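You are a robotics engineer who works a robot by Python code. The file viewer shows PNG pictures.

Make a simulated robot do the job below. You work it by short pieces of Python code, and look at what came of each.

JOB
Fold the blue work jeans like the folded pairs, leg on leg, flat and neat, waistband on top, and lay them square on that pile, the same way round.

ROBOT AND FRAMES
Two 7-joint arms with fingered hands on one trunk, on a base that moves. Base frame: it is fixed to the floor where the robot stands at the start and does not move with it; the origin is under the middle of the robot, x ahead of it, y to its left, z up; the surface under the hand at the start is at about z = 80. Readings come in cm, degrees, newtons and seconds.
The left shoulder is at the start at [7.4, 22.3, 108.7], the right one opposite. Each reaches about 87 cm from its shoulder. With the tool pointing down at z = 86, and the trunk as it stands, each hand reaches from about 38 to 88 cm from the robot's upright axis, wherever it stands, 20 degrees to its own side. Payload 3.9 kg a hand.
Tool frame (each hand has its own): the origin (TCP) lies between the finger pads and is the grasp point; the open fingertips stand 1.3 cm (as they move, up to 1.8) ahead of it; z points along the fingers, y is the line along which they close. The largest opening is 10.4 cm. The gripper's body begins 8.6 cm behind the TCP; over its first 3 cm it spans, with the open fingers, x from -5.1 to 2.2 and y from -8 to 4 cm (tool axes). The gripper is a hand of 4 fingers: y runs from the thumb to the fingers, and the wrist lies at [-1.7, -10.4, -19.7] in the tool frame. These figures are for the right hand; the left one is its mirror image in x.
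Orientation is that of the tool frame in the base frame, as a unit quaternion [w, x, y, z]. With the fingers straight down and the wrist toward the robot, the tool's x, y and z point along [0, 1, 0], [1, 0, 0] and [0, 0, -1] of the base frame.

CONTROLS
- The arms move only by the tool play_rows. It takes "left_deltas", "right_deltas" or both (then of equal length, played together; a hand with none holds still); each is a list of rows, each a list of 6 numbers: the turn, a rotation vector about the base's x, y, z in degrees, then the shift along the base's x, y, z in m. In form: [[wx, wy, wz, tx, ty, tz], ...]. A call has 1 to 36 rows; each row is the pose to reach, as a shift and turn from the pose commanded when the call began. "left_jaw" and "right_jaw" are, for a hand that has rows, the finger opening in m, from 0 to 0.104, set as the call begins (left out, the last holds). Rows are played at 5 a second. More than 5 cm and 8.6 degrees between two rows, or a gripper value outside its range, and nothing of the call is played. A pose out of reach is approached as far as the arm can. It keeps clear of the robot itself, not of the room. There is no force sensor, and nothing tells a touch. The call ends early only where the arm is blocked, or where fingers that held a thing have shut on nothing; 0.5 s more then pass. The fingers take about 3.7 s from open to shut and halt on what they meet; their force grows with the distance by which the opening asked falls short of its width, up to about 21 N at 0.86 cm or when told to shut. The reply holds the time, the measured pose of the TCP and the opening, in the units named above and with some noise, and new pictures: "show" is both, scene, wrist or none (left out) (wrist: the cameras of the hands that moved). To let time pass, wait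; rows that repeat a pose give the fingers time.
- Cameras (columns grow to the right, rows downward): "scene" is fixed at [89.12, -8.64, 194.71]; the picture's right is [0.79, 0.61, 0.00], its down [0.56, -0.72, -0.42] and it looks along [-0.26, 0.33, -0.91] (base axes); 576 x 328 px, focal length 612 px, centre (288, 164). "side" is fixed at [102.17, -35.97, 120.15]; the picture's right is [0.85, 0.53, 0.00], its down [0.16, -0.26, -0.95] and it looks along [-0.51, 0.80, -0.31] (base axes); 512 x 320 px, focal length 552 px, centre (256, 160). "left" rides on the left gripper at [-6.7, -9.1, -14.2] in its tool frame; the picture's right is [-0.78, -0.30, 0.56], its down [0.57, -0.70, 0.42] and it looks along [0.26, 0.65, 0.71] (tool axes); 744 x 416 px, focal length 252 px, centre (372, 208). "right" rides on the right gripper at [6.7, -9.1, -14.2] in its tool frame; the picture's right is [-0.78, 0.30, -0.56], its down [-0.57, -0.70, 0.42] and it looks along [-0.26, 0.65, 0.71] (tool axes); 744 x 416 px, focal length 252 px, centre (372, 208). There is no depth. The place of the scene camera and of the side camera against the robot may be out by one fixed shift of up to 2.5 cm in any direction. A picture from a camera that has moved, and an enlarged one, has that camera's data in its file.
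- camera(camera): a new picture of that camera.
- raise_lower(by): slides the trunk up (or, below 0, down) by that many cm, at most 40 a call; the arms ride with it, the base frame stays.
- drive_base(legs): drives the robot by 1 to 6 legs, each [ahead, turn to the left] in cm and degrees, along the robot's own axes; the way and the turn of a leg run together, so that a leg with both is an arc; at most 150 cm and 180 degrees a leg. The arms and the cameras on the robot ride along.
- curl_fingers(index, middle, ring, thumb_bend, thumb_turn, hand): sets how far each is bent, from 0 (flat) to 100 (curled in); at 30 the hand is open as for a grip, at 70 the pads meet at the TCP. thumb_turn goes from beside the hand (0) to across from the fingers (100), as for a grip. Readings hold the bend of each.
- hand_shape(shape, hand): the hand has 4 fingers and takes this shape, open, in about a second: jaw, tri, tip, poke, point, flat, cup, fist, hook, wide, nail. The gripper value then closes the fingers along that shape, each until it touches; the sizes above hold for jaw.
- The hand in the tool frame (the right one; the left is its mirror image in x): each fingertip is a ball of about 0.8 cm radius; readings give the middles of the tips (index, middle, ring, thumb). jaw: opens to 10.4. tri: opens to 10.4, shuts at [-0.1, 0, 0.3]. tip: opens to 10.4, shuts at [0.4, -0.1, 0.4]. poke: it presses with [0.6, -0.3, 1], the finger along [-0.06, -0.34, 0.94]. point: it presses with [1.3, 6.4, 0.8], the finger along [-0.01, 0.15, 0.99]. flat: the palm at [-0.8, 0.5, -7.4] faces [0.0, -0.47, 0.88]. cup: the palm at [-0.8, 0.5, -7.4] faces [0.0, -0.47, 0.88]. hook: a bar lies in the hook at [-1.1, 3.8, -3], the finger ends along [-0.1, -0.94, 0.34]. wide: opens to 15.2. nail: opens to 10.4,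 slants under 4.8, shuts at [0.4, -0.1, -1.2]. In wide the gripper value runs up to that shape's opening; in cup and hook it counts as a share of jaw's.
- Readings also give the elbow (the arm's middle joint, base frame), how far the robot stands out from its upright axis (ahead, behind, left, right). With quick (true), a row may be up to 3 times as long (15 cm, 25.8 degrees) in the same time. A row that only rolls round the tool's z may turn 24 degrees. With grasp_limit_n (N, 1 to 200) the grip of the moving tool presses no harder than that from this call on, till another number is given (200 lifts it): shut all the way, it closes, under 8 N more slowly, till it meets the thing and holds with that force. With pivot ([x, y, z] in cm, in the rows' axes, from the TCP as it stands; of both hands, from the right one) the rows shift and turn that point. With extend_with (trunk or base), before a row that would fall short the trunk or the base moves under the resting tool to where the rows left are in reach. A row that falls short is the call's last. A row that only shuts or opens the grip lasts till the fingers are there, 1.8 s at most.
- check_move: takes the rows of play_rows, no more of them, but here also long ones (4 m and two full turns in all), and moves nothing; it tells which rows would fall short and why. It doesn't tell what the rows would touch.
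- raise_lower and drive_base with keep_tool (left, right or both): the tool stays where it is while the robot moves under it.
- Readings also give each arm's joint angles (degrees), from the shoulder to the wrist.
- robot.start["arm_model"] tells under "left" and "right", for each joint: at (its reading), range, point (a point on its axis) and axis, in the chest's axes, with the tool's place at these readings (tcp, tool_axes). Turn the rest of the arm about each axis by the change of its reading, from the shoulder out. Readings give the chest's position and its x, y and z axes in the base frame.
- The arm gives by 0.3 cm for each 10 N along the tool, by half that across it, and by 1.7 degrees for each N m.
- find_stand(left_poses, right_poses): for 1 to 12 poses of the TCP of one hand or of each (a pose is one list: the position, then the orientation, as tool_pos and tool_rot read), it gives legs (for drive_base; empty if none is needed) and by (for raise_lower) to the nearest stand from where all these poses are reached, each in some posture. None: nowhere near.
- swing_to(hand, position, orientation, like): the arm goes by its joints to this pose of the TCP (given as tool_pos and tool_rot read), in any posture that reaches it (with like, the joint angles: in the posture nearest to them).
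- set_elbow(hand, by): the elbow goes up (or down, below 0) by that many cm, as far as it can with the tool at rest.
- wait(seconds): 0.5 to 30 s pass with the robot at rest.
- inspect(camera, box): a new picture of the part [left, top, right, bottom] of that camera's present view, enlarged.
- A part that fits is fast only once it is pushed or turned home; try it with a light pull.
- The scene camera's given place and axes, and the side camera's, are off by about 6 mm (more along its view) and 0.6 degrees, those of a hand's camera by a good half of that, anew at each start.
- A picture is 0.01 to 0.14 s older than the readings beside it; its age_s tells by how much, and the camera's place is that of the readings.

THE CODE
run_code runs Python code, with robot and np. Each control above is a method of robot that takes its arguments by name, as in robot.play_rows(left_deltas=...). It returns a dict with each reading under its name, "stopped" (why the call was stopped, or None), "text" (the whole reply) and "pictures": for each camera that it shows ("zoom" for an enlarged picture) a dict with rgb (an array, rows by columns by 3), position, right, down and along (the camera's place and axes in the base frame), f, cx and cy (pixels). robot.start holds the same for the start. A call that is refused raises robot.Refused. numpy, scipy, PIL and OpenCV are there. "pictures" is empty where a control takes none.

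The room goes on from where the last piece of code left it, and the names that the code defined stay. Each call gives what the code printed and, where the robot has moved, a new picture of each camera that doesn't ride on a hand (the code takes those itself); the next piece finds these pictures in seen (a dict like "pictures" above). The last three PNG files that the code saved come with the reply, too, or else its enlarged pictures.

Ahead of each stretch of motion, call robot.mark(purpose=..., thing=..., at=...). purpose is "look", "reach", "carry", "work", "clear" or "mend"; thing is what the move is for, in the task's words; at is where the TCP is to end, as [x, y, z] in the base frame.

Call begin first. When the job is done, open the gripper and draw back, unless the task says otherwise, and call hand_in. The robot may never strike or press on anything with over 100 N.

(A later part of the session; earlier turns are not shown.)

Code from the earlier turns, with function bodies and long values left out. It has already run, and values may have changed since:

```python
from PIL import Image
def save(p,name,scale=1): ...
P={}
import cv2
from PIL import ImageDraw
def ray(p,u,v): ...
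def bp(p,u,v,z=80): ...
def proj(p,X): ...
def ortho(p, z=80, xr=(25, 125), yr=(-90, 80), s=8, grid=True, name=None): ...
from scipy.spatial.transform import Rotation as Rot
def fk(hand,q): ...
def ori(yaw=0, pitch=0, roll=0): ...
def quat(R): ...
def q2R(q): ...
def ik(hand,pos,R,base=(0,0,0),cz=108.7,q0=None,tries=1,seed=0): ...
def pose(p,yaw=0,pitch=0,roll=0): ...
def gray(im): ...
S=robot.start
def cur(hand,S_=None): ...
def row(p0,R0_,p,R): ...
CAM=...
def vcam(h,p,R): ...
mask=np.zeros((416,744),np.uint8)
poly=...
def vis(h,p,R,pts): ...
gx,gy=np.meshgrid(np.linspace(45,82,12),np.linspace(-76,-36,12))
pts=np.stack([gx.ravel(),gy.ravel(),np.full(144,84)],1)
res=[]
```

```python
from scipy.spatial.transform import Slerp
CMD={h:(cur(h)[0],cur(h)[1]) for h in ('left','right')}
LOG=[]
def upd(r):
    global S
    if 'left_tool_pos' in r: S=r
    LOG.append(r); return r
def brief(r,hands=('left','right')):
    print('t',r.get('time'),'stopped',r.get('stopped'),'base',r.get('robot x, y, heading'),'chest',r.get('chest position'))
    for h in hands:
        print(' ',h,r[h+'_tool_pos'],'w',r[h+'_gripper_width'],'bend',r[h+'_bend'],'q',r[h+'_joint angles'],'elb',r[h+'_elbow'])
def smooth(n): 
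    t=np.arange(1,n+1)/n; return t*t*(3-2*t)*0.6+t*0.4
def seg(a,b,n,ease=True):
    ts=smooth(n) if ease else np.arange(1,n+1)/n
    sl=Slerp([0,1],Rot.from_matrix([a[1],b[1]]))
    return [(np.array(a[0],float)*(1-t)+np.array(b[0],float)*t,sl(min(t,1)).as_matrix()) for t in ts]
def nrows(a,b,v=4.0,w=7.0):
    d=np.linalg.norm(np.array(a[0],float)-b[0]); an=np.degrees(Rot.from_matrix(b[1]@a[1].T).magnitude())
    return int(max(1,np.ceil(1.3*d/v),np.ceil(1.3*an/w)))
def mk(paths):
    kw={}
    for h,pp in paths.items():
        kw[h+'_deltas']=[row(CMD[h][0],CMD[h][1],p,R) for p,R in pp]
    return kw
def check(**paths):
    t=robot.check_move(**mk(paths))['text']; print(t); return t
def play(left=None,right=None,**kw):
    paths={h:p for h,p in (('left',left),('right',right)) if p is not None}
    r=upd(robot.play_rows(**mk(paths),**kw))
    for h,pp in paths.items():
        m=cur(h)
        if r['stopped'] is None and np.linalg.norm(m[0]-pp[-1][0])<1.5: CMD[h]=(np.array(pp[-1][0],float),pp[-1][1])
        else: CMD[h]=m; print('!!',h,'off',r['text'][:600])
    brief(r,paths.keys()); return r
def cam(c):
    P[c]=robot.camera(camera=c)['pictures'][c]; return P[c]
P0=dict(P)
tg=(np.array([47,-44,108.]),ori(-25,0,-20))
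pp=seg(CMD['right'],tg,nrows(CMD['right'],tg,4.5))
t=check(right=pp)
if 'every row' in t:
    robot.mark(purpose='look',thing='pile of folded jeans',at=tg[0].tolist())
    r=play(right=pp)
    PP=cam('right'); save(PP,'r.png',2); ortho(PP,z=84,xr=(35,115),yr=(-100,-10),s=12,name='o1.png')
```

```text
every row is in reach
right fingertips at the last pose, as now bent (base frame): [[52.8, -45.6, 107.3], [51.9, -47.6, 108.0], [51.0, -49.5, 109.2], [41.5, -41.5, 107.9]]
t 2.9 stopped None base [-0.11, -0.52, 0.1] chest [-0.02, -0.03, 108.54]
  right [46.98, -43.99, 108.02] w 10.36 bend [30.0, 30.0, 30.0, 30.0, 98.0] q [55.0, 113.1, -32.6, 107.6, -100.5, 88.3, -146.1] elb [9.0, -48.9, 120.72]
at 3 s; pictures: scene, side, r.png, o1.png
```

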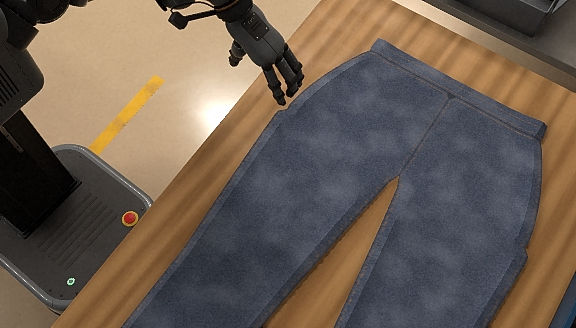

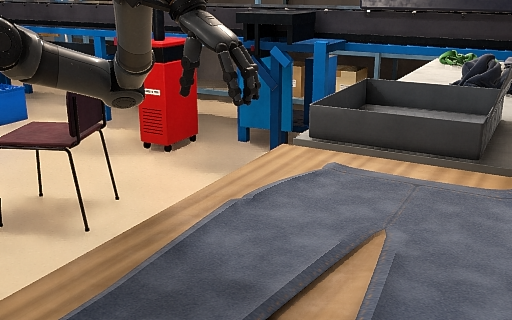

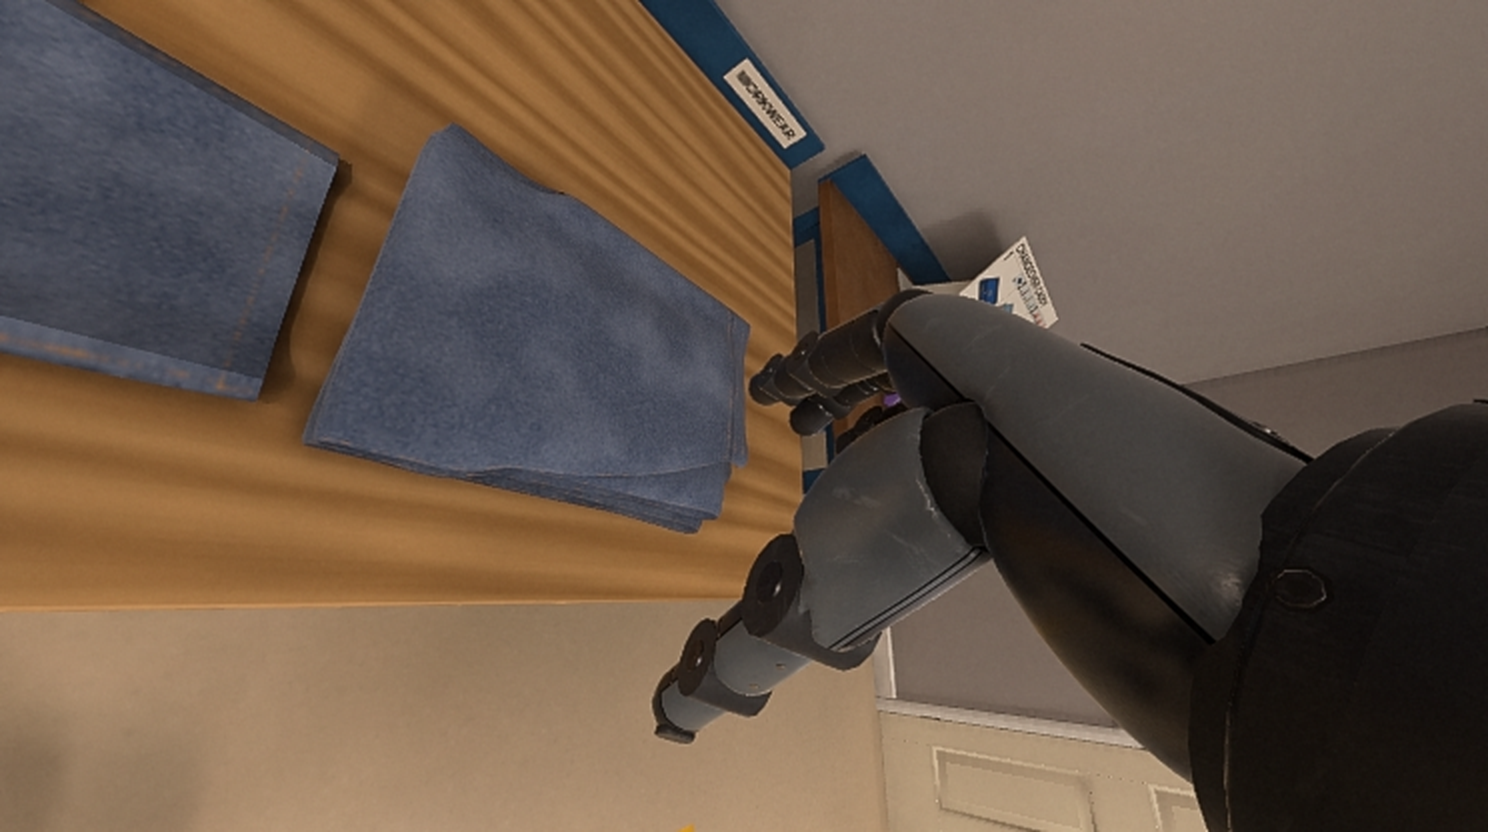

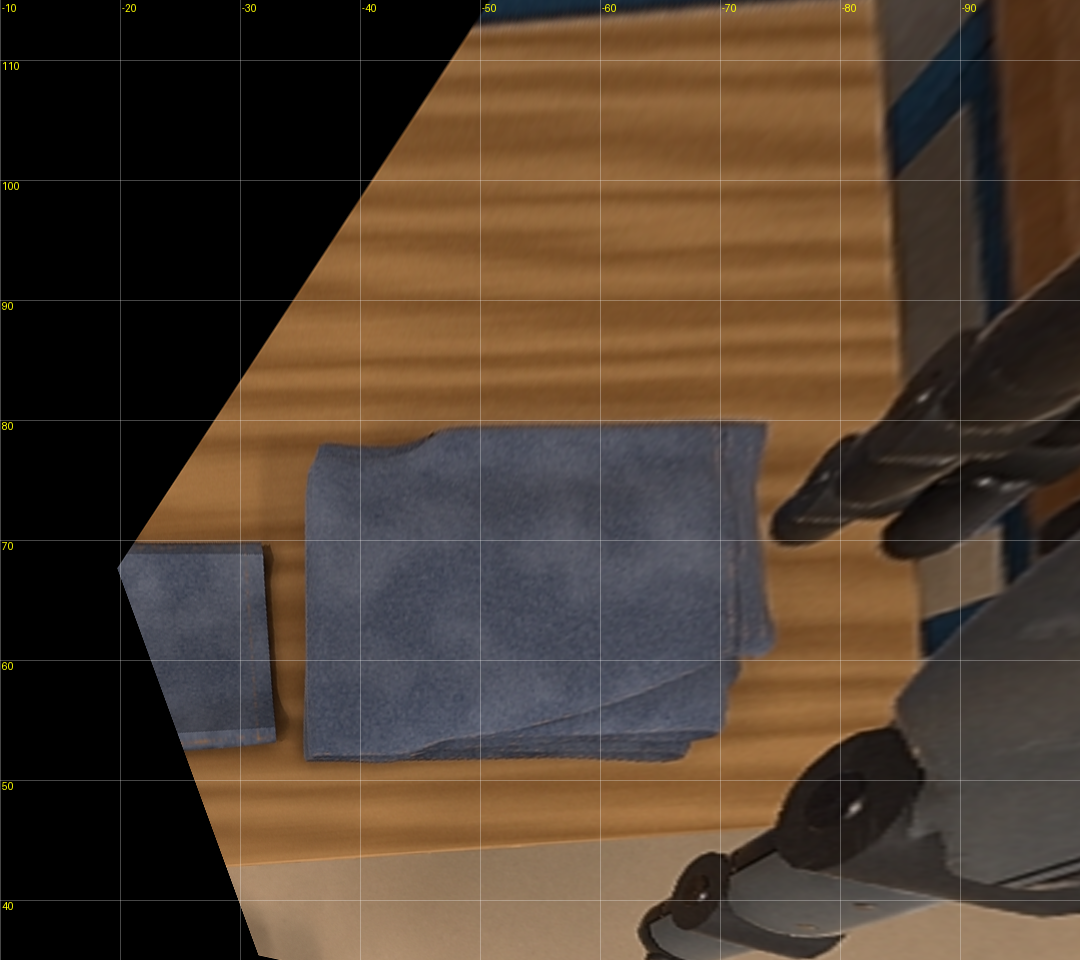

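```python
Z1=robot.inspect(camera='right',box=[130,50,400,280])['pictures']['zoom']; save(Z1,'z1.png',2)
Z2=robot.inspect(camera='right',box=[270,190,390,275])['pictures']['zoom']; save(Z2,'z2.png',2)
Z3=robot.inspect(camera='right',box=[90,150,260,245])['pictures']['zoom']; save(Z3,'z3.png',2)
for z in np.arange(81,88,0.5):
    xr,yr=(60,72),(-58,-42)
    A=gray(ortho(P0['right'],z=z,xr=xr,yr=yr,grid=False));B=gray(ortho(PP,z=z,xr=(xr[0]-3,xr[1]+3),yr=(yr[0]-3,yr[1]+3),grid=False))
    m=cv2.matchTemplate(B,A,cv2.TM_CCOEFF_NORMED); i,j=np.unravel_index(m.argmax(),m.shape)
    print(z,round(float(m.max()),2),'dx,dy of b',-(i-24)/8,-(j-24)/8)
```

```text
81.0 0.12 dx,dy of b 2.875 -0.625
81.5 0.16 dx,dy of b 0.125 3.0
82.0 0.2 dx,dy of b 0.0 3.0
82.5 0.24 dx,dy of b 0.0 3.0
83.0 0.27 dx,dy of b 0.0 3.0
83.5 0.31 dx,dy of b 0.25 2.375
84.0 0.35 dx,dy of b 0.25 2.0
84.5 0.35 dx,dy of b 0.125 1.625
85.0 0.33 dx,dy of b 0.0 1.0
85.5 0.33 dx,dy of b 0.0 0.5
86.0 0.33 dx,dy of b -0.125 -0.125
86.5 0.33 dx,dy of b -0.125 -0.625
87.0 0.33 dx,dy of b -0.125 -1.125
87.5 0.34 dx,dy of b 0.375 -1.625
at 3 s; pictures: z1.png, z2.png, z3.png
```

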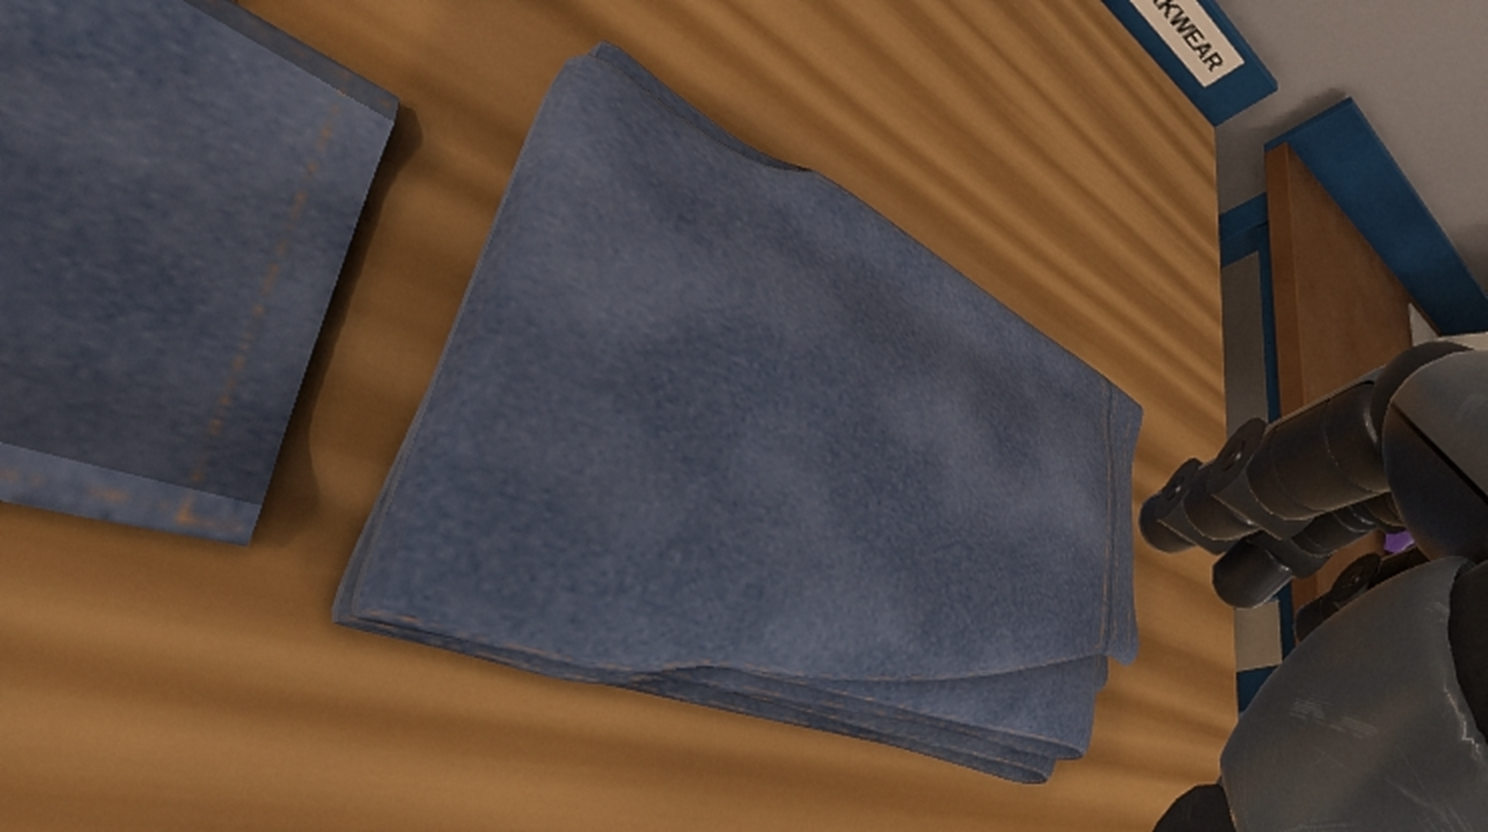

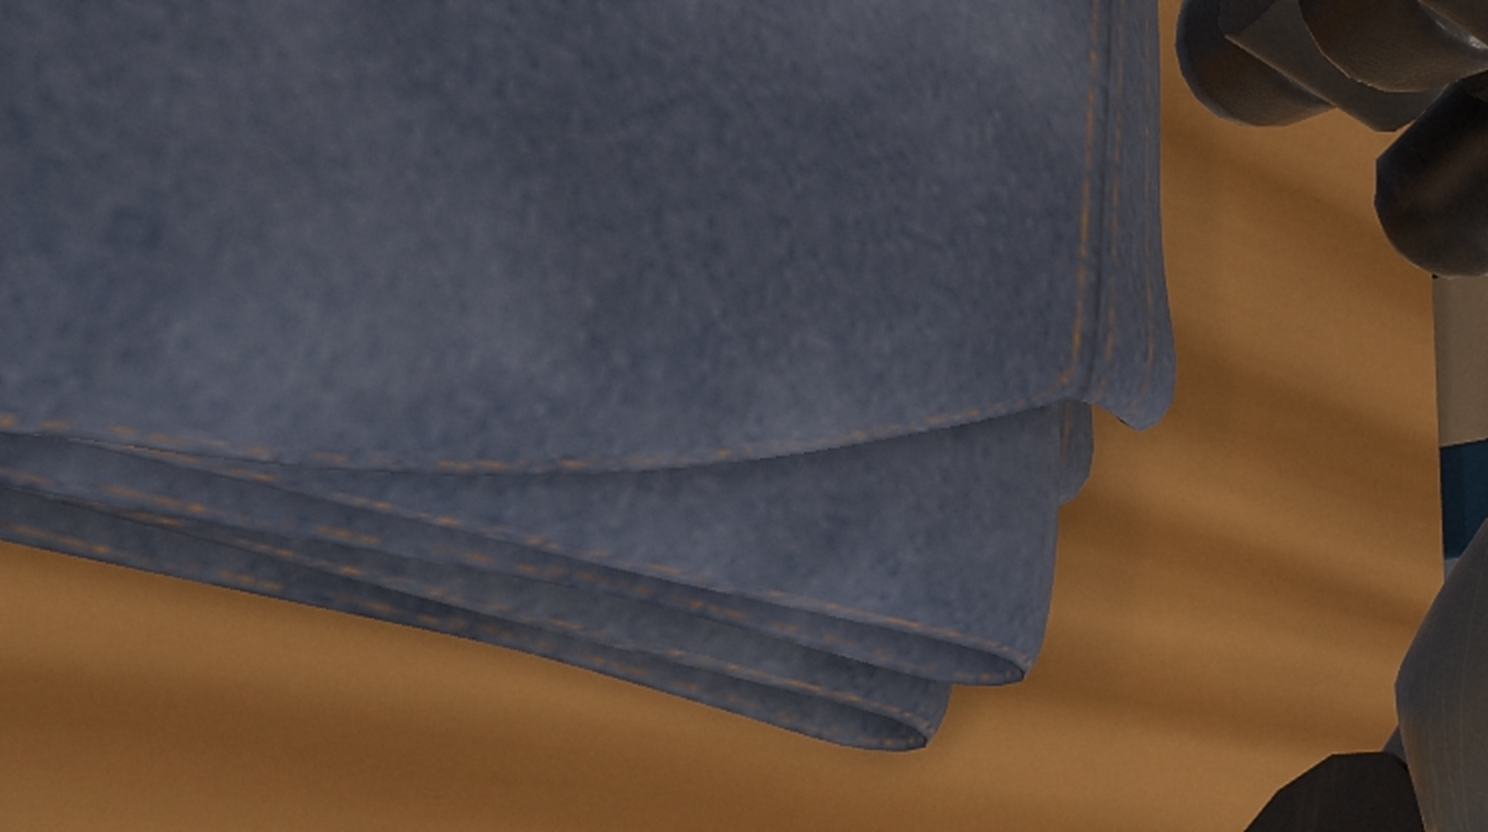

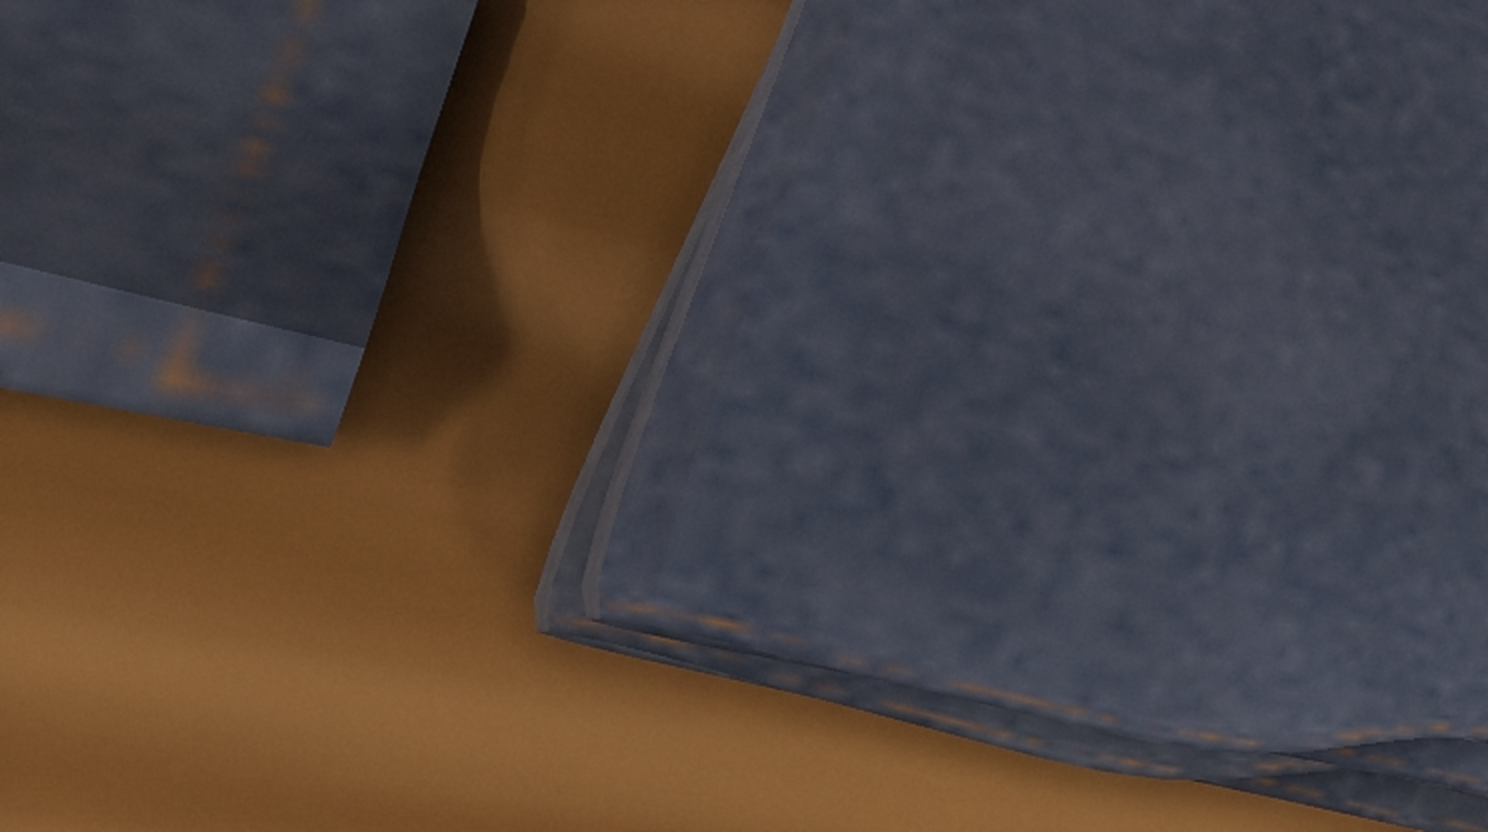

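```python
def tri(obs):
    A=np.zeros((3,3));b=np.zeros(3)
    for p,u,v in obs:
        d=ray(p,u,v);d/=np.linalg.norm(d);M=np.eye(3)-np.outer(d,d);A+=M;b+=M@p['position']
    X=np.linalg.solve(A,b)
    e=[np.linalg.norm(np.cross(X-p['position'],ray(p,u,v)/np.linalg.norm(ray(p,u,v)))) for p,u,v in obs]
    return np.round(X,2),np.round(e,2)
k=166/416
def z0(u,v): return (520+(u-372)*k,250+v*k)
print('hem corner',tri([(P0['right'],*z0(150,408)),(Z3,330/2,445/2)]))
print('bevel top',tri([(P0['right'],*z0(157,386)),(Z3,363/2,349/2)]))
print('pile notch',tri([(P0['right'],*z0(333,122)),(Z1,808/2,170/2)]))
for n,uv in dict(far_left=(583,55),far_right=(1143,408),near_right_wb=(1130,665),near_right_fold=(1085,755),near_left=(353,615),notch=(808,170)).items():
    print(n,[np.round(bp(Z1,uv[0]/2,uv[1]/2,z),1).tolist() for z in (85,86)])
print('bottom',[np.round(bp(Z1,u/2,v/2,81),1).tolist() for u,v in [(333,620),(1047,780),(603,42)]])
im=ortho(P0['scene'],z=80.5,xr=(44,108),yr=(35,80),s=16,name='o1.png')
im=ortho(P0['right'],z=80.5,xr=(45,115),yr=(-40,20),s=14,name='o2.png')
im=ortho(PP,z=85.8,xr=(45,85),yr=(-80,-30),s=20,name='o3.png')
```

```text
hem corner (array([ 54.02, -33.24,  81.39]), array([0.14, 0.14]))
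bevel top (array([ 55.15, -33.09,  81.89]), array([0.09, 0.09]))
pile notch (array([ 77.95, -45.78,  85.24]), array([0.2, 0.2]))
far_left [[75.6, -36.0, 85.0], [74.6, -35.8, 86.0]]
far_right [[78.7, -72.7, 85.0], [77.7, -71.5, 86.0]]
near_right_wb [[59.9, -72.6, 85.0], [59.4, -71.3, 86.0]]
near_right_fold [[53.6, -68.9, 85.0], [53.3, -67.7, 86.0]]
near_left [[51.7, -35.7, 85.0], [51.4, -35.5, 86.0]]
notch [[77.9, -45.8, 85.0], [76.9, -45.4, 86.0]]
bottom [[52.3, -35.9, 81.0], [52.7, -70.1, 81.0], [80.7, -37.2, 81.0]]
at 3 s; pictures: o1.png, o2.png, o3.png
```

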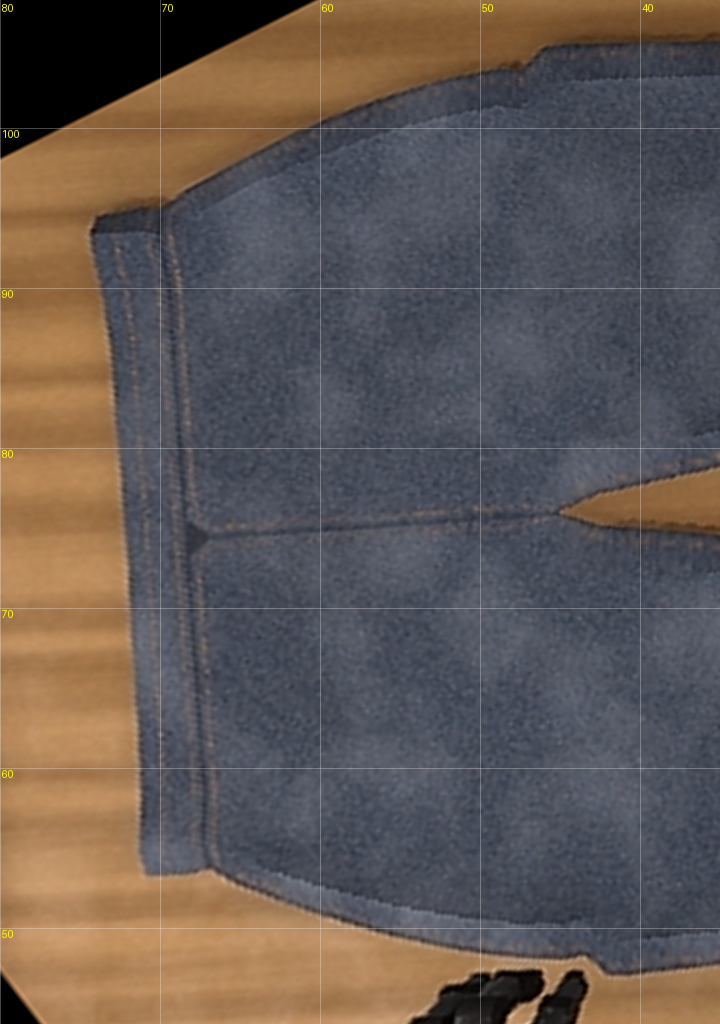

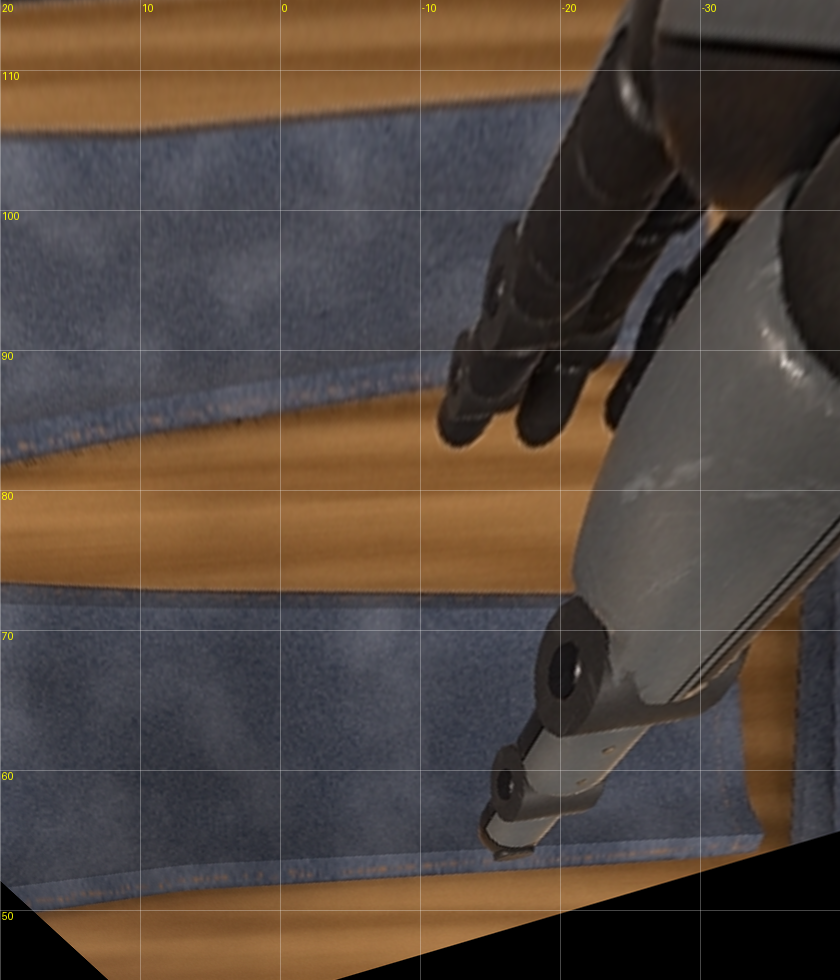

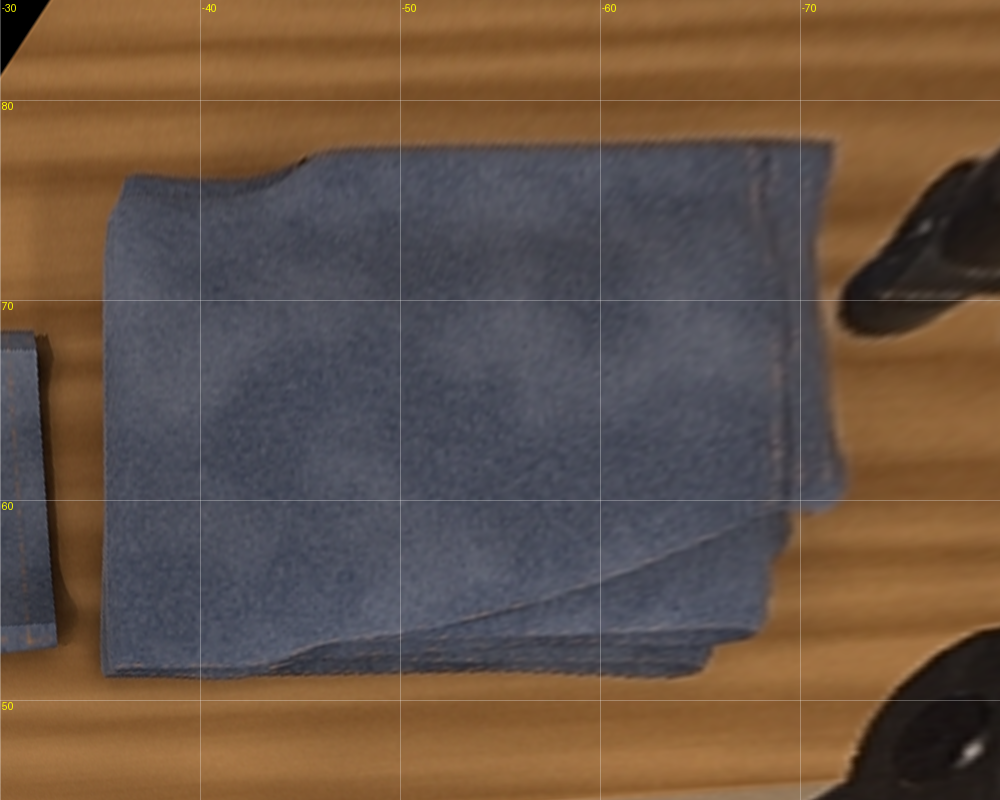

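```python
def wr(h,p,R,b,cz):
    Rb=Rot.from_euler('z',b[2],degrees=True).as_matrix()
    w=np.array(p)+R@np.array([1.7 if h=='left' else -1.7,-10.4,-19.7])
    sh=np.array([b[0],b[1],cz])+Rb@np.array([7.4,22.3 if h=='left' else -22.3,0])
    return np.linalg.norm(w-sh)
qL=S['left_joint angles'];qR=S['right_joint angles']
for b in [(26,0,0),(29,0,0),(26,8,4),(28,8,4),(30,8,4),(30,6,2),(30,10,4)]:
  for cz in (108.7,103):
    o=[]
    for h,p,R,q in [('left',(94.5,68,81.3),ori(12),qL),('right',(106,-24,81.3),ori(4),qR)]:
        e,qq=ik(h,p,R,b,cz,q0=q)
        o.append((round(wr(h,p,R,b,cz),1),round(e,1),np.round(qq).astype(int).tolist()))
    print(b,cz,*o)
```

```text
(26, 0, 0) 108.7 (np.float64(68.3), np.float64(2.7), [61, 59, -50, 21, 91, -47, -20]) (np.float64(63.0), np.float64(1.8), [76, 44, -81, 38, -90, 41, -170])
(26, 0, 0) 103 (np.float64(67.9), np.float64(2.2), [66, 61, -52, 21, 91, -52, -19]) (np.float64(62.5), np.float64(1.6), [80, 47, -79, 41, -90, 47, -170])
(29, 0, 0) 108.7 (np.float64(66.1), np.float64(0.9), [59, 60, -45, 21, 90, -50, -23]) (np.float64(60.0), np.float64(0.1), [73, 48, -76, 45, -93, 43, -170])
(29, 0, 0) 103 (np.float64(65.7), np.float64(0.4), [64, 62, -45, 21, 88, -56, -22]) (np.float64(59.5), np.float64(0.0), [73, 50, -65, 48, -100, 52, -170])
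(26, 8, 4) 108.7 (np.float64(64.3), np.float64(0.0), [53, 47, -18, 37, 53, -57, -7]) (np.float64(62.6), np.float64(3.6), [71, 59, -80, 47, -90, 39, -170])
(26, 8, 4) 103 (np.float64(63.8), np.float64(0.0), [55, 50, -16, 42, 52, -63, -5]) (np.float64(62.1), np.float64(3.5), [75, 62, -78, 50, -90, 44, -170])
(28, 8, 4) 108.7 (np.float64(62.6), np.float64(0.0), [45, 50, -13, 49, 51, -60, -3]) (np.float64(60.7), np.float64(2.7), [70, 62, -79, 52, -90, 39, -170])
(28, 8, 4) 103 (np.float64(62.2), np.float64(0.0), [47, 53, -12, 53, 51, -66, -1]) (np.float64(60.2), np.float64(2.6), [74, 65, -77, 54, -90, 45, -170])
(30, 8, 4) 108.7 (np.float64(61.1), np.float64(0.0), [38, 52, -10, 58, 50, -62, 0]) (np.float64(58.7), np.float64(1.8), [68, 65, -78, 56, -90, 40, -170])
(30, 8, 4) 103 (np.float64(60.6), np.float64(0.0), [41, 55, -9, 61, 52, -68, 1]) (np.float64(58.2), np.float64(1.8), [72, 68, -75, 59, -90, 46, -170])
(30, 6, 2) 108.7 (np.float64(61.8), np.float64(0.0), [38, 54, -8, 54, 53, -61, -4]) (np.float64(59.0), np.float64(1.3), [71, 60, -79, 53, -90, 40, -170])
(30, 6, 2) 103 (np.float64(61.4), np.float64(0.0), [40, 57, -7, 57, 54, -67, -2]) (np.float64(58.5), np.float64(1.2), [75, 63, -76, 56, -90, 46, -170])
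(30, 10, 4) 108.7 (np.float64(59.9), np.float64(0.0), [36, 51, -10, 64, 49, -63, 4]) (np.float64(59.2), np.float64(2.6), [68, 67, -78, 57, -90, 39, -170])
(30, 10, 4) 103 (np.float64(59.4), np.float64(0.0), [39, 54, -9, 66, 50, -69, 5]) (np.float64(58.7), np.float64(2.6), [72, 70, -76, 59, -90, 45, -170])
at 3 s; pictures: none, as the robot has not moved
```

```python
for b in [(27,5,2),(29,4,2)]:
  for yaw,pt,ro in [(4,0,0),(15,0,0),(-15,0,0),(-30,0,0),(4,0,10),(4,0,-10),(4,8,0),(4,-8,0)]:
    e,qq=ik('right',(106,-24,81.3),ori(yaw,pt,ro),b,106,q0=qR)
    e2,q2=ik('right',(106,-24,81.3),ori(yaw,pt,ro),b,106,q0=[50,50,-15,50,52,-60,-3])
    print(b,yaw,pt,ro,round(e,1),np.round(qq).astype(int).tolist(),'|',round(e2,1),np.round(q2).astype(int).tolist())
```

```text
(27, 5, 2) 4 0 0 2.3 [75, 56, -79, 47, -90, 43, -170] | 0.0 [54, 35, -25, 57, 41, -65, 13]
(27, 5, 2) 15 0 0 6.0 [77, 60, -85, 57, -90, 38, -170] | 0.0 [56, 36, -24, 53, 50, -64, -3]
(27, 5, 2) -15 0 0 0.0 [66, 47, -49, 42, -123, 58, -154] | 0.0 [54, 32, -26, 58, 27, -69, 36]
(27, 5, 2) -30 0 0 0.0 [69, 44, -51, 41, -132, 64, -135] | 0.0 [56, 30, -28, 54, 19, -74, 52]
(27, 5, 2) 4 0 10 3.9 [67, 57, -67, 50, -90, 44, -170] | 0.0 [55, 36, -20, 53, 50, -64, 9]
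(27, 5, 2) 4 0 -10 0.7 [81, 52, -90, 44, -90, 43, -170] | 0.0 [54, 34, -29, 59, 32, -66, 15]
(27, 5, 2) 4 8 0 0.8 [73, 59, -79, 52, -90, 34, -170] | 0.0 [47, 36, -22, 67, 36, -59, 16]
(27, 5, 2) 4 -8 0 3.9 [77, 53, -79, 43, -90, 51, -170] | 0.0 [64, 32, -28, 41, 45, -69, 7]
(29, 4, 2) 4 0 0 1.0 [74, 58, -78, 51, -90, 44, -170] | 0.0 [49, 37, -24, 66, 39, -68, 17]
(29, 4, 2) 15 0 0 4.8 [76, 62, -84, 60, -90, 39, -170] | 0.0 [51, 38, -24, 64, 48, -66, 2]
(29, 4, 2) -15 0 0 0.0 [64, 51, -49, 52, -124, 60, -148] | 0.0 [49, 33, -25, 66, 25, -73, 38]
(29, 4, 2) -30 0 0 0.0 [67, 48, -51, 51, -133, 67, -130] | 0.0 [52, 30, -27, 63, 17, -79, 54]
(29, 4, 2) 4 0 10 2.6 [66, 59, -65, 53, -90, 45, -170] | 0.0 [49, 37, -20, 64, 48, -66, 14]
(29, 4, 2) 4 0 -10 0.0 [66, 52, -54, 52, -118, 55, -170] | 0.0 [50, 36, -29, 68, 31, -69, 19]
(29, 4, 2) 4 8 0 0.0 [58, 57, -50, 58, -110, 44, -170] | 0.0 [42, 37, -21, 74, 34, -61, 19]
(29, 4, 2) 4 -8 0 2.6 [76, 54, -78, 47, -90, 52, -170] | 0.0 [57, 34, -26, 55, 43, -73, 13]
at 3 s; pictures: none, as the robot has not moved
```

```python
z=robot.inspect(camera='right',box=[0,270,460,416])['pictures']['zoom']; save(z,'z1.png',1.5)
z=robot.inspect(camera='scene',box=[0,120,240,328])['pictures']['zoom']; save(z,'z2.png',2)
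z=robot.inspect(camera='side',box=[180,0,400,200])['pictures']['zoom']; save(z,'z3.png',2)
print(PP['position'],S['stands out'])
```

```text
[ 43.47 -30.08 119.15] [56.0, 24.0, 57.0, 56.0]
at 3 s; pictures: z1.png, z2.png, z3.png
```

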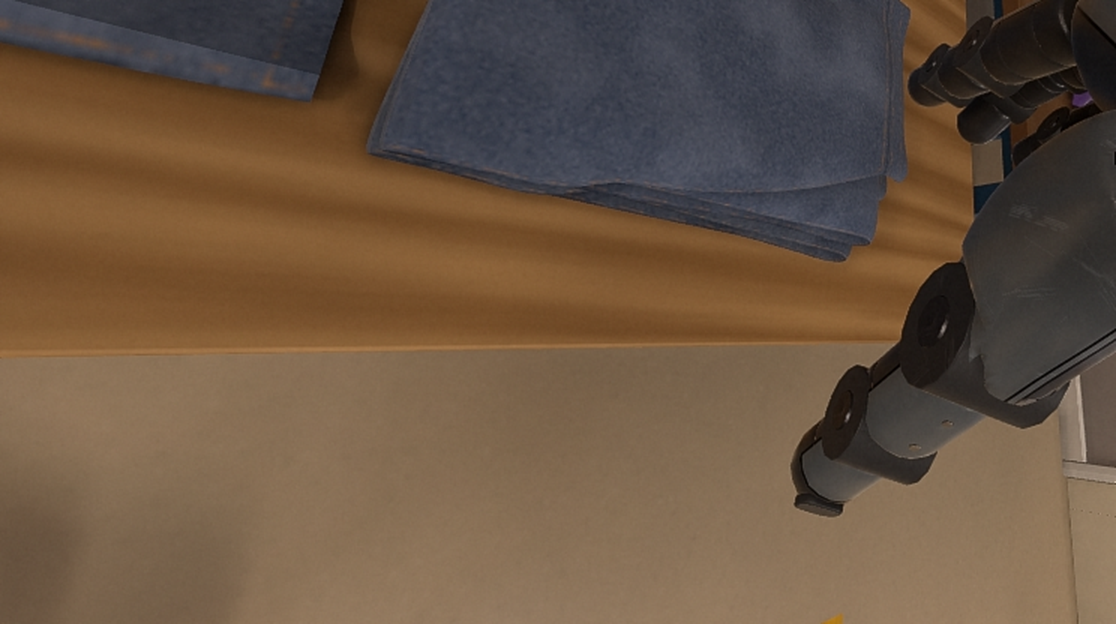

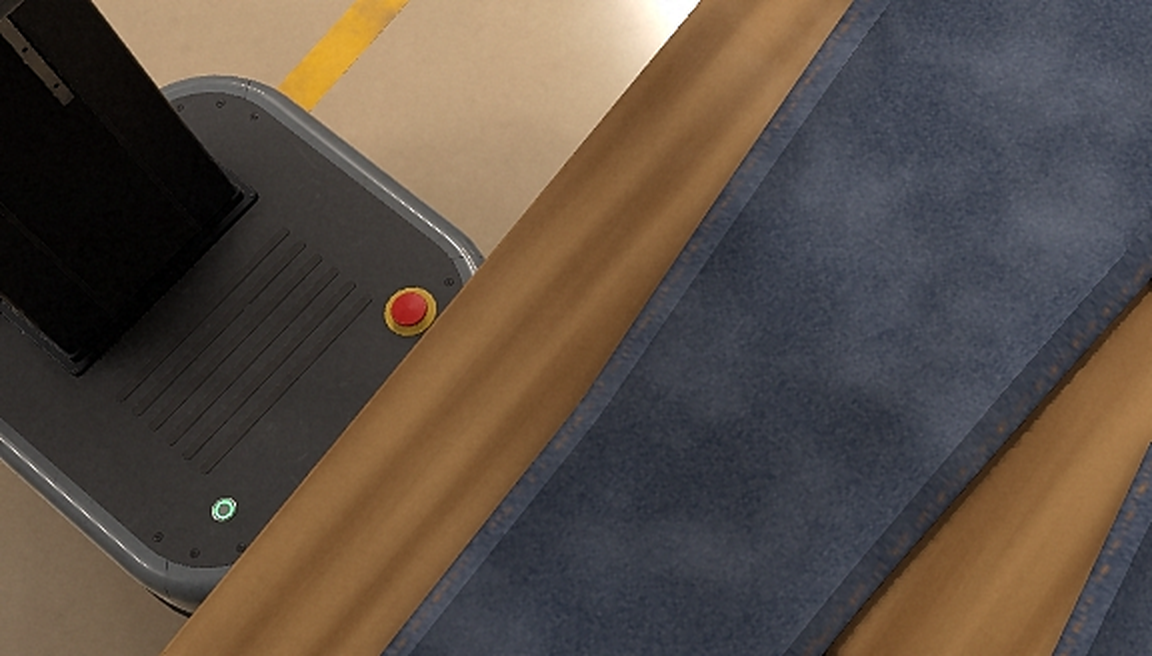

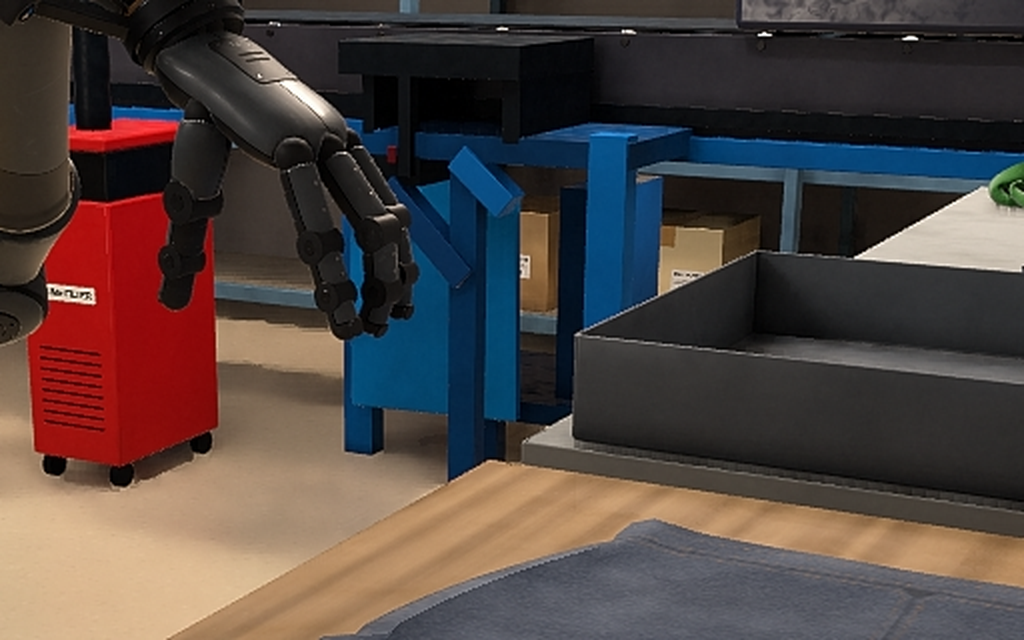

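```python
z=robot.inspect(camera='scene',box=[0,0,260,148])['pictures']['zoom']
a=(255*(np.asarray(z['rgb'])/255.)**0.55).astype(np.uint8)
im=Image.fromarray(a).resize((1152,656),Image.LANCZOS); d=ImageDraw.Draw(im)
for zz,c in [(80,'red'),(90,'yellow'),(100,'cyan')]:
    for x in (5,10,15):
        uv,_=proj(z,np.array([[x,-15,zz],[x,0,zz],[x,15,zz]]))
        d.line([tuple(2*uv[0]),tuple(2*uv[2])],fill=c); d.ellipse([2*uv[1][0]-2,2*uv[1][1]-2,2*uv[1][0]+2,2*uv[1][1]+2],fill=c); d.text(tuple(2*uv[2]),f'{x},{zz}',fill=c)
im.save('z1.png')
```

```text
at 3 s; pictures: z1.png
```

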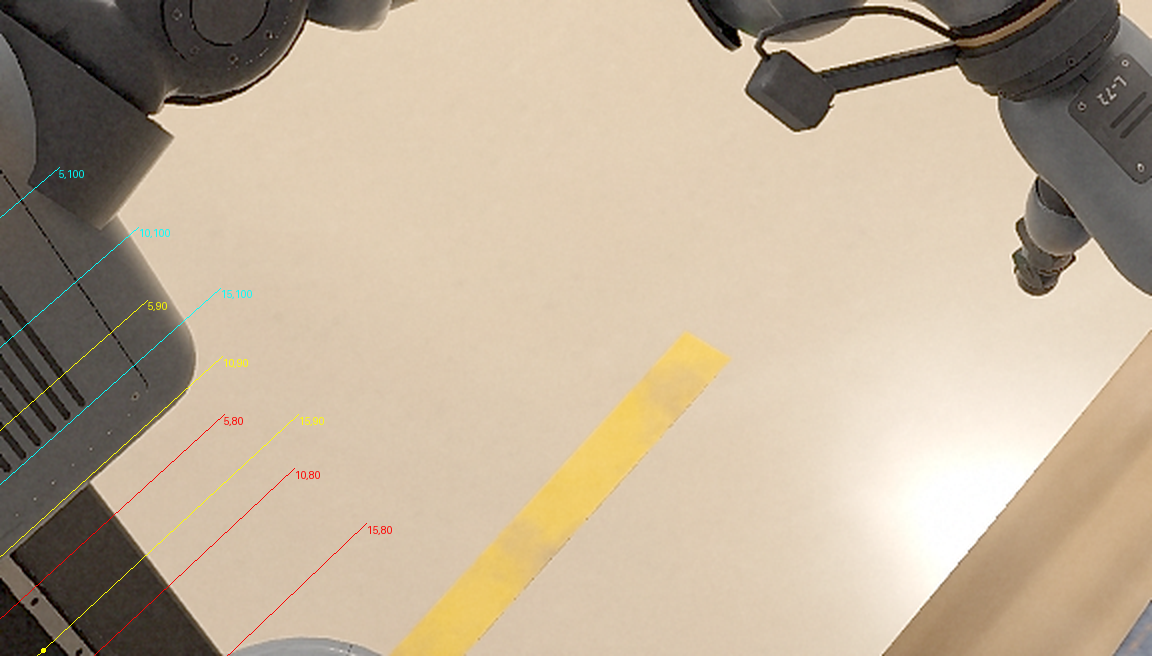

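```python
robot.mark(purpose='reach',thing='far leg of the blue work jeans',at=[76,-38,108])
r=upd(robot.drive_base(legs=[[14.5,20],[14.5,-18]]))
brief(r); print(r['text'][:300])
for h in CMD: CMD[h]=cur(h)
ortho(cam('right'),z=81,xr=(45,125),yr=(-80,20),s=10,name='o1.png')
ortho(cam('left'),z=81,xr=(45,125),yr=(-20,85),s=10,name='o2.png')
```

```text
t 6.0 stopped None base [27.94, 5.41, 2.0] chest [28.06, 5.45, 108.54]
  left [74.77, 42.96, 101.84] w 10.36 bend [30.0, 30.0, 30.0, 30.0, 98.0] q [10.6, 64.9, 19.8, 132.6, 66.0, -98.8, 33.0] elb [39.89, 54.6, 98.0]
  right [76.6, -36.86, 108.11] w 10.36 bend [30.0, 30.0, 30.0, 30.0, 98.0] q [54.9, 113.1, -32.5, 107.6, -100.5, 88.4, -146.2] elb [38.89, -42.99, 120.7]
time: 6.0
left_tool_pos: [74.77, 42.96, 101.84]
left_tool_rot: [0.003, 0.696, 0.718, 0.002]
left_gripper_width: 10.36
left_shape: jaw
left_bend: [30.0, 30.0, 30.0, 30.0, 98.0]
left_fingertips: [[-1.16, 5.97, 0.25], [1.05, 6.05, 0.37], [3.54, 6.01, -0.06], [-0.04, -6.01, 0.11]]
left_joint angles: [10
at 6 s; pictures: scene, side, o1.png, o2.png
```

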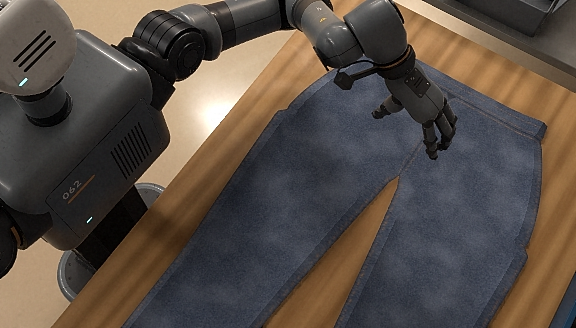

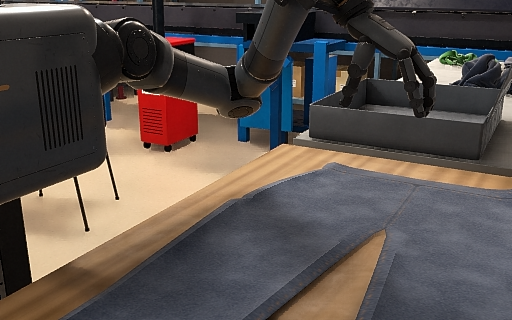

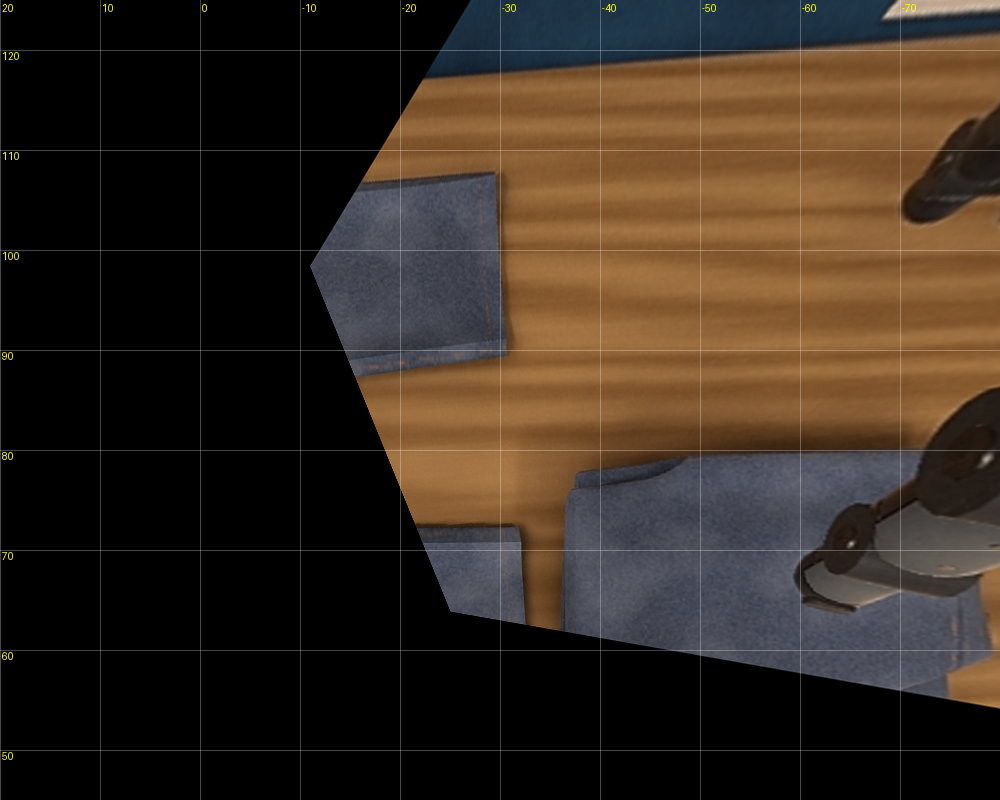

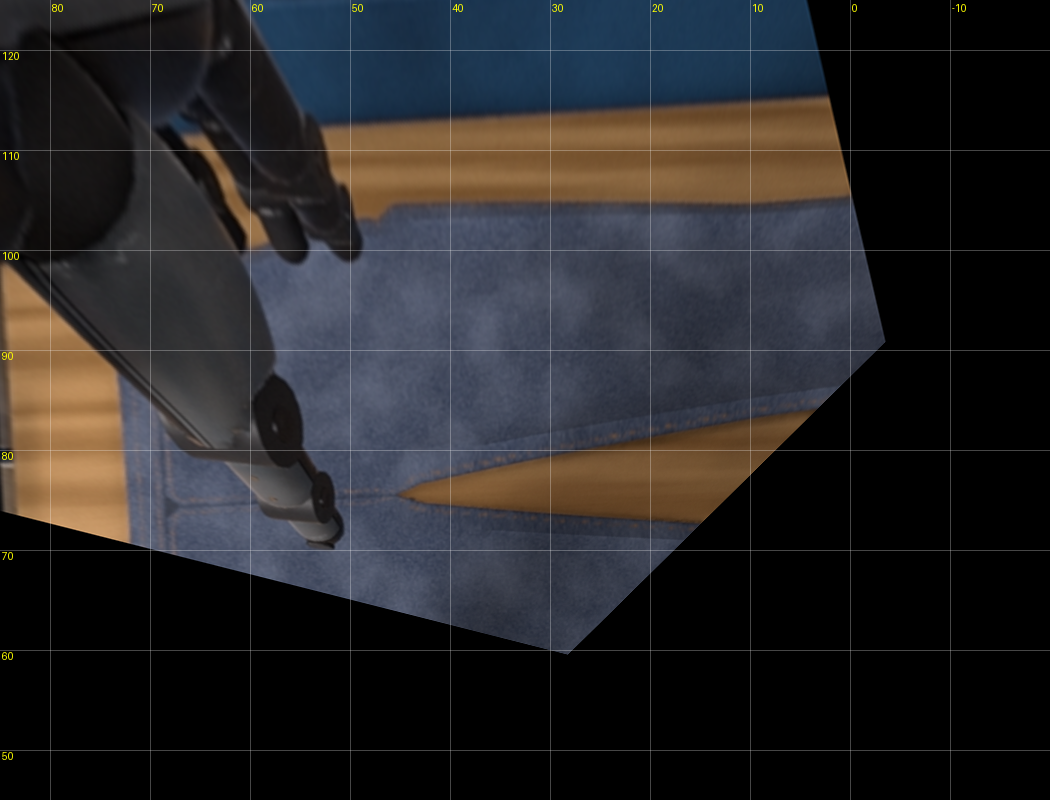

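```python
P1=dict(P)
def hd(yaw): return np.array([np.cos(np.radians(yaw)),np.sin(np.radians(yaw)),0])
gL=np.array([95.9,64.9,0]); gR=np.array([105.6,-23.3,0]); yL,yR=22,-10
tL=(gL+[0,0,86],ori(yL)); tR=(gR+[0,0,86],ori(yR))
def bez(a,c,b,n):
    ts=smooth(n); sl=Slerp([0,1],Rot.from_matrix([a[1],b[1]]))
    return [((1-t)**2*np.array(a[0])+2*t*(1-t)*np.array(c)+t*t*np.array(b[0]),sl(min(t,1)).as_matrix()) for t in ts]
n=14
pl=bez(CMD['left'],tL[0]+[-4,-3,8],tL,n); pr=bez(CMD['right'],tR[0]+[-5,-1,9],tR,n)
t=check(left=pl+[(gL+[0,0,81.3],ori(yL))],right=pr+[(gR+[0,0,81.3],ori(yR))])
```

```text
every row is in reach
left fingertips at the last pose, as now bent (base frame): [[101.9, 66.0, 81.0], [101.1, 68.1, 80.9], [100.2, 70.4, 81.3], [90.4, 62.6, 81.2]]
right fingertips at the last pose, as now bent (base frame): [[111.7, -23.1, 80.9], [111.4, -25.4, 80.9], [111.0, -27.8, 81.3], [99.8, -22.3, 81.2]]
at 6 s; pictures: scene, side
```

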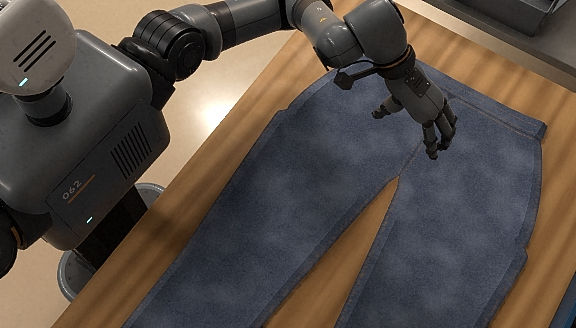

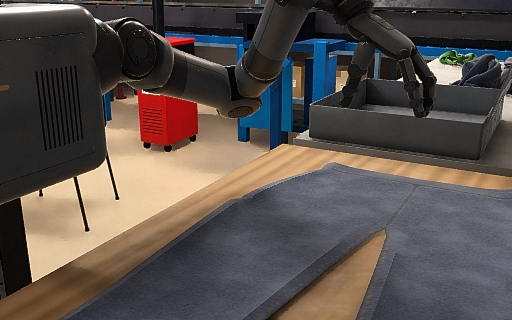

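```python
robot.mark(purpose='reach',thing='outer seam of the far leg of the jeans, at waist and hem',at=[105.6,-23.3,81.6])
r=play(left=pl,right=pr,left_jaw=0.06,right_jaw=0.06)
print(r['left_fingertips'],r['right_fingertips'])
def tips(h):
    p,R=cur(h); return p+np.array(S[h+'_fingertips'])@R.T
def overlay(p,pts,name,scale=2,col='red'):
    im=Image.fromarray(np.asarray(p['rgb']).astype(np.uint8)); im=im.resize((im.width*scale,im.height*scale),Image.LANCZOS); d=ImageDraw.Draw(im)
    uv,_=proj(p,np.array(pts))
    for u,v in uv*scale: d.ellipse([u-3,v-3,u+3,v+3],outline=col)
    im.save(name)
for h in ('left','right'):
    T=tips(h); print(h,np.round(T,1)); G=T.copy();G[:,2]=80.5
    overlay(cam(h),np.r_[T,G],h[0]+'.png')
P2=dict(P)
```

```text
t 9.3 stopped None base [27.94, 5.41, 2.0] chest [28.15, 5.44, 108.54]
  left [96.05, 64.82, 85.95] w 6.09 bend [47.0, 47.0, 47.0, 46.0, 100.0] q [44.9, 54.2, -15.8, 55.3, 46.0, -64.4, 14.4] elb [53.7, 48.9, 100.1]
  right [105.67, -23.23, 85.87] w 6.09 bend [47.0, 47.0, 47.0, 46.0, 100.0] q [62.8, 50.1, -42.1, 50.1, -123.8, 61.2, -158.4] elb [61.89, -31.6, 104.59]
[[-0.99, 3.66, 0.49], [1.14, 3.8, 0.37], [3.3, 3.74, -0.02], [0.09, -3.86, 0.32]] [[1.03, 3.68, 0.36], [-1.07, 3.81, 0.39], [-3.22, 3.85, -0.06], [0.07, -3.79, 0.27]]
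left [[99.8 65.3 85.5]
 [99.1 67.3 85.6]
 [98.3 69.3 86. ]
 [92.4 63.5 85.6]]
right [[109.5 -22.9  85.5]
 [109.2 -24.9  85.5]
 [108.9 -27.1  85.9]
 [101.9 -22.5  85.6]]
at 9 s; pictures: scene, side, l.png, r.png
```

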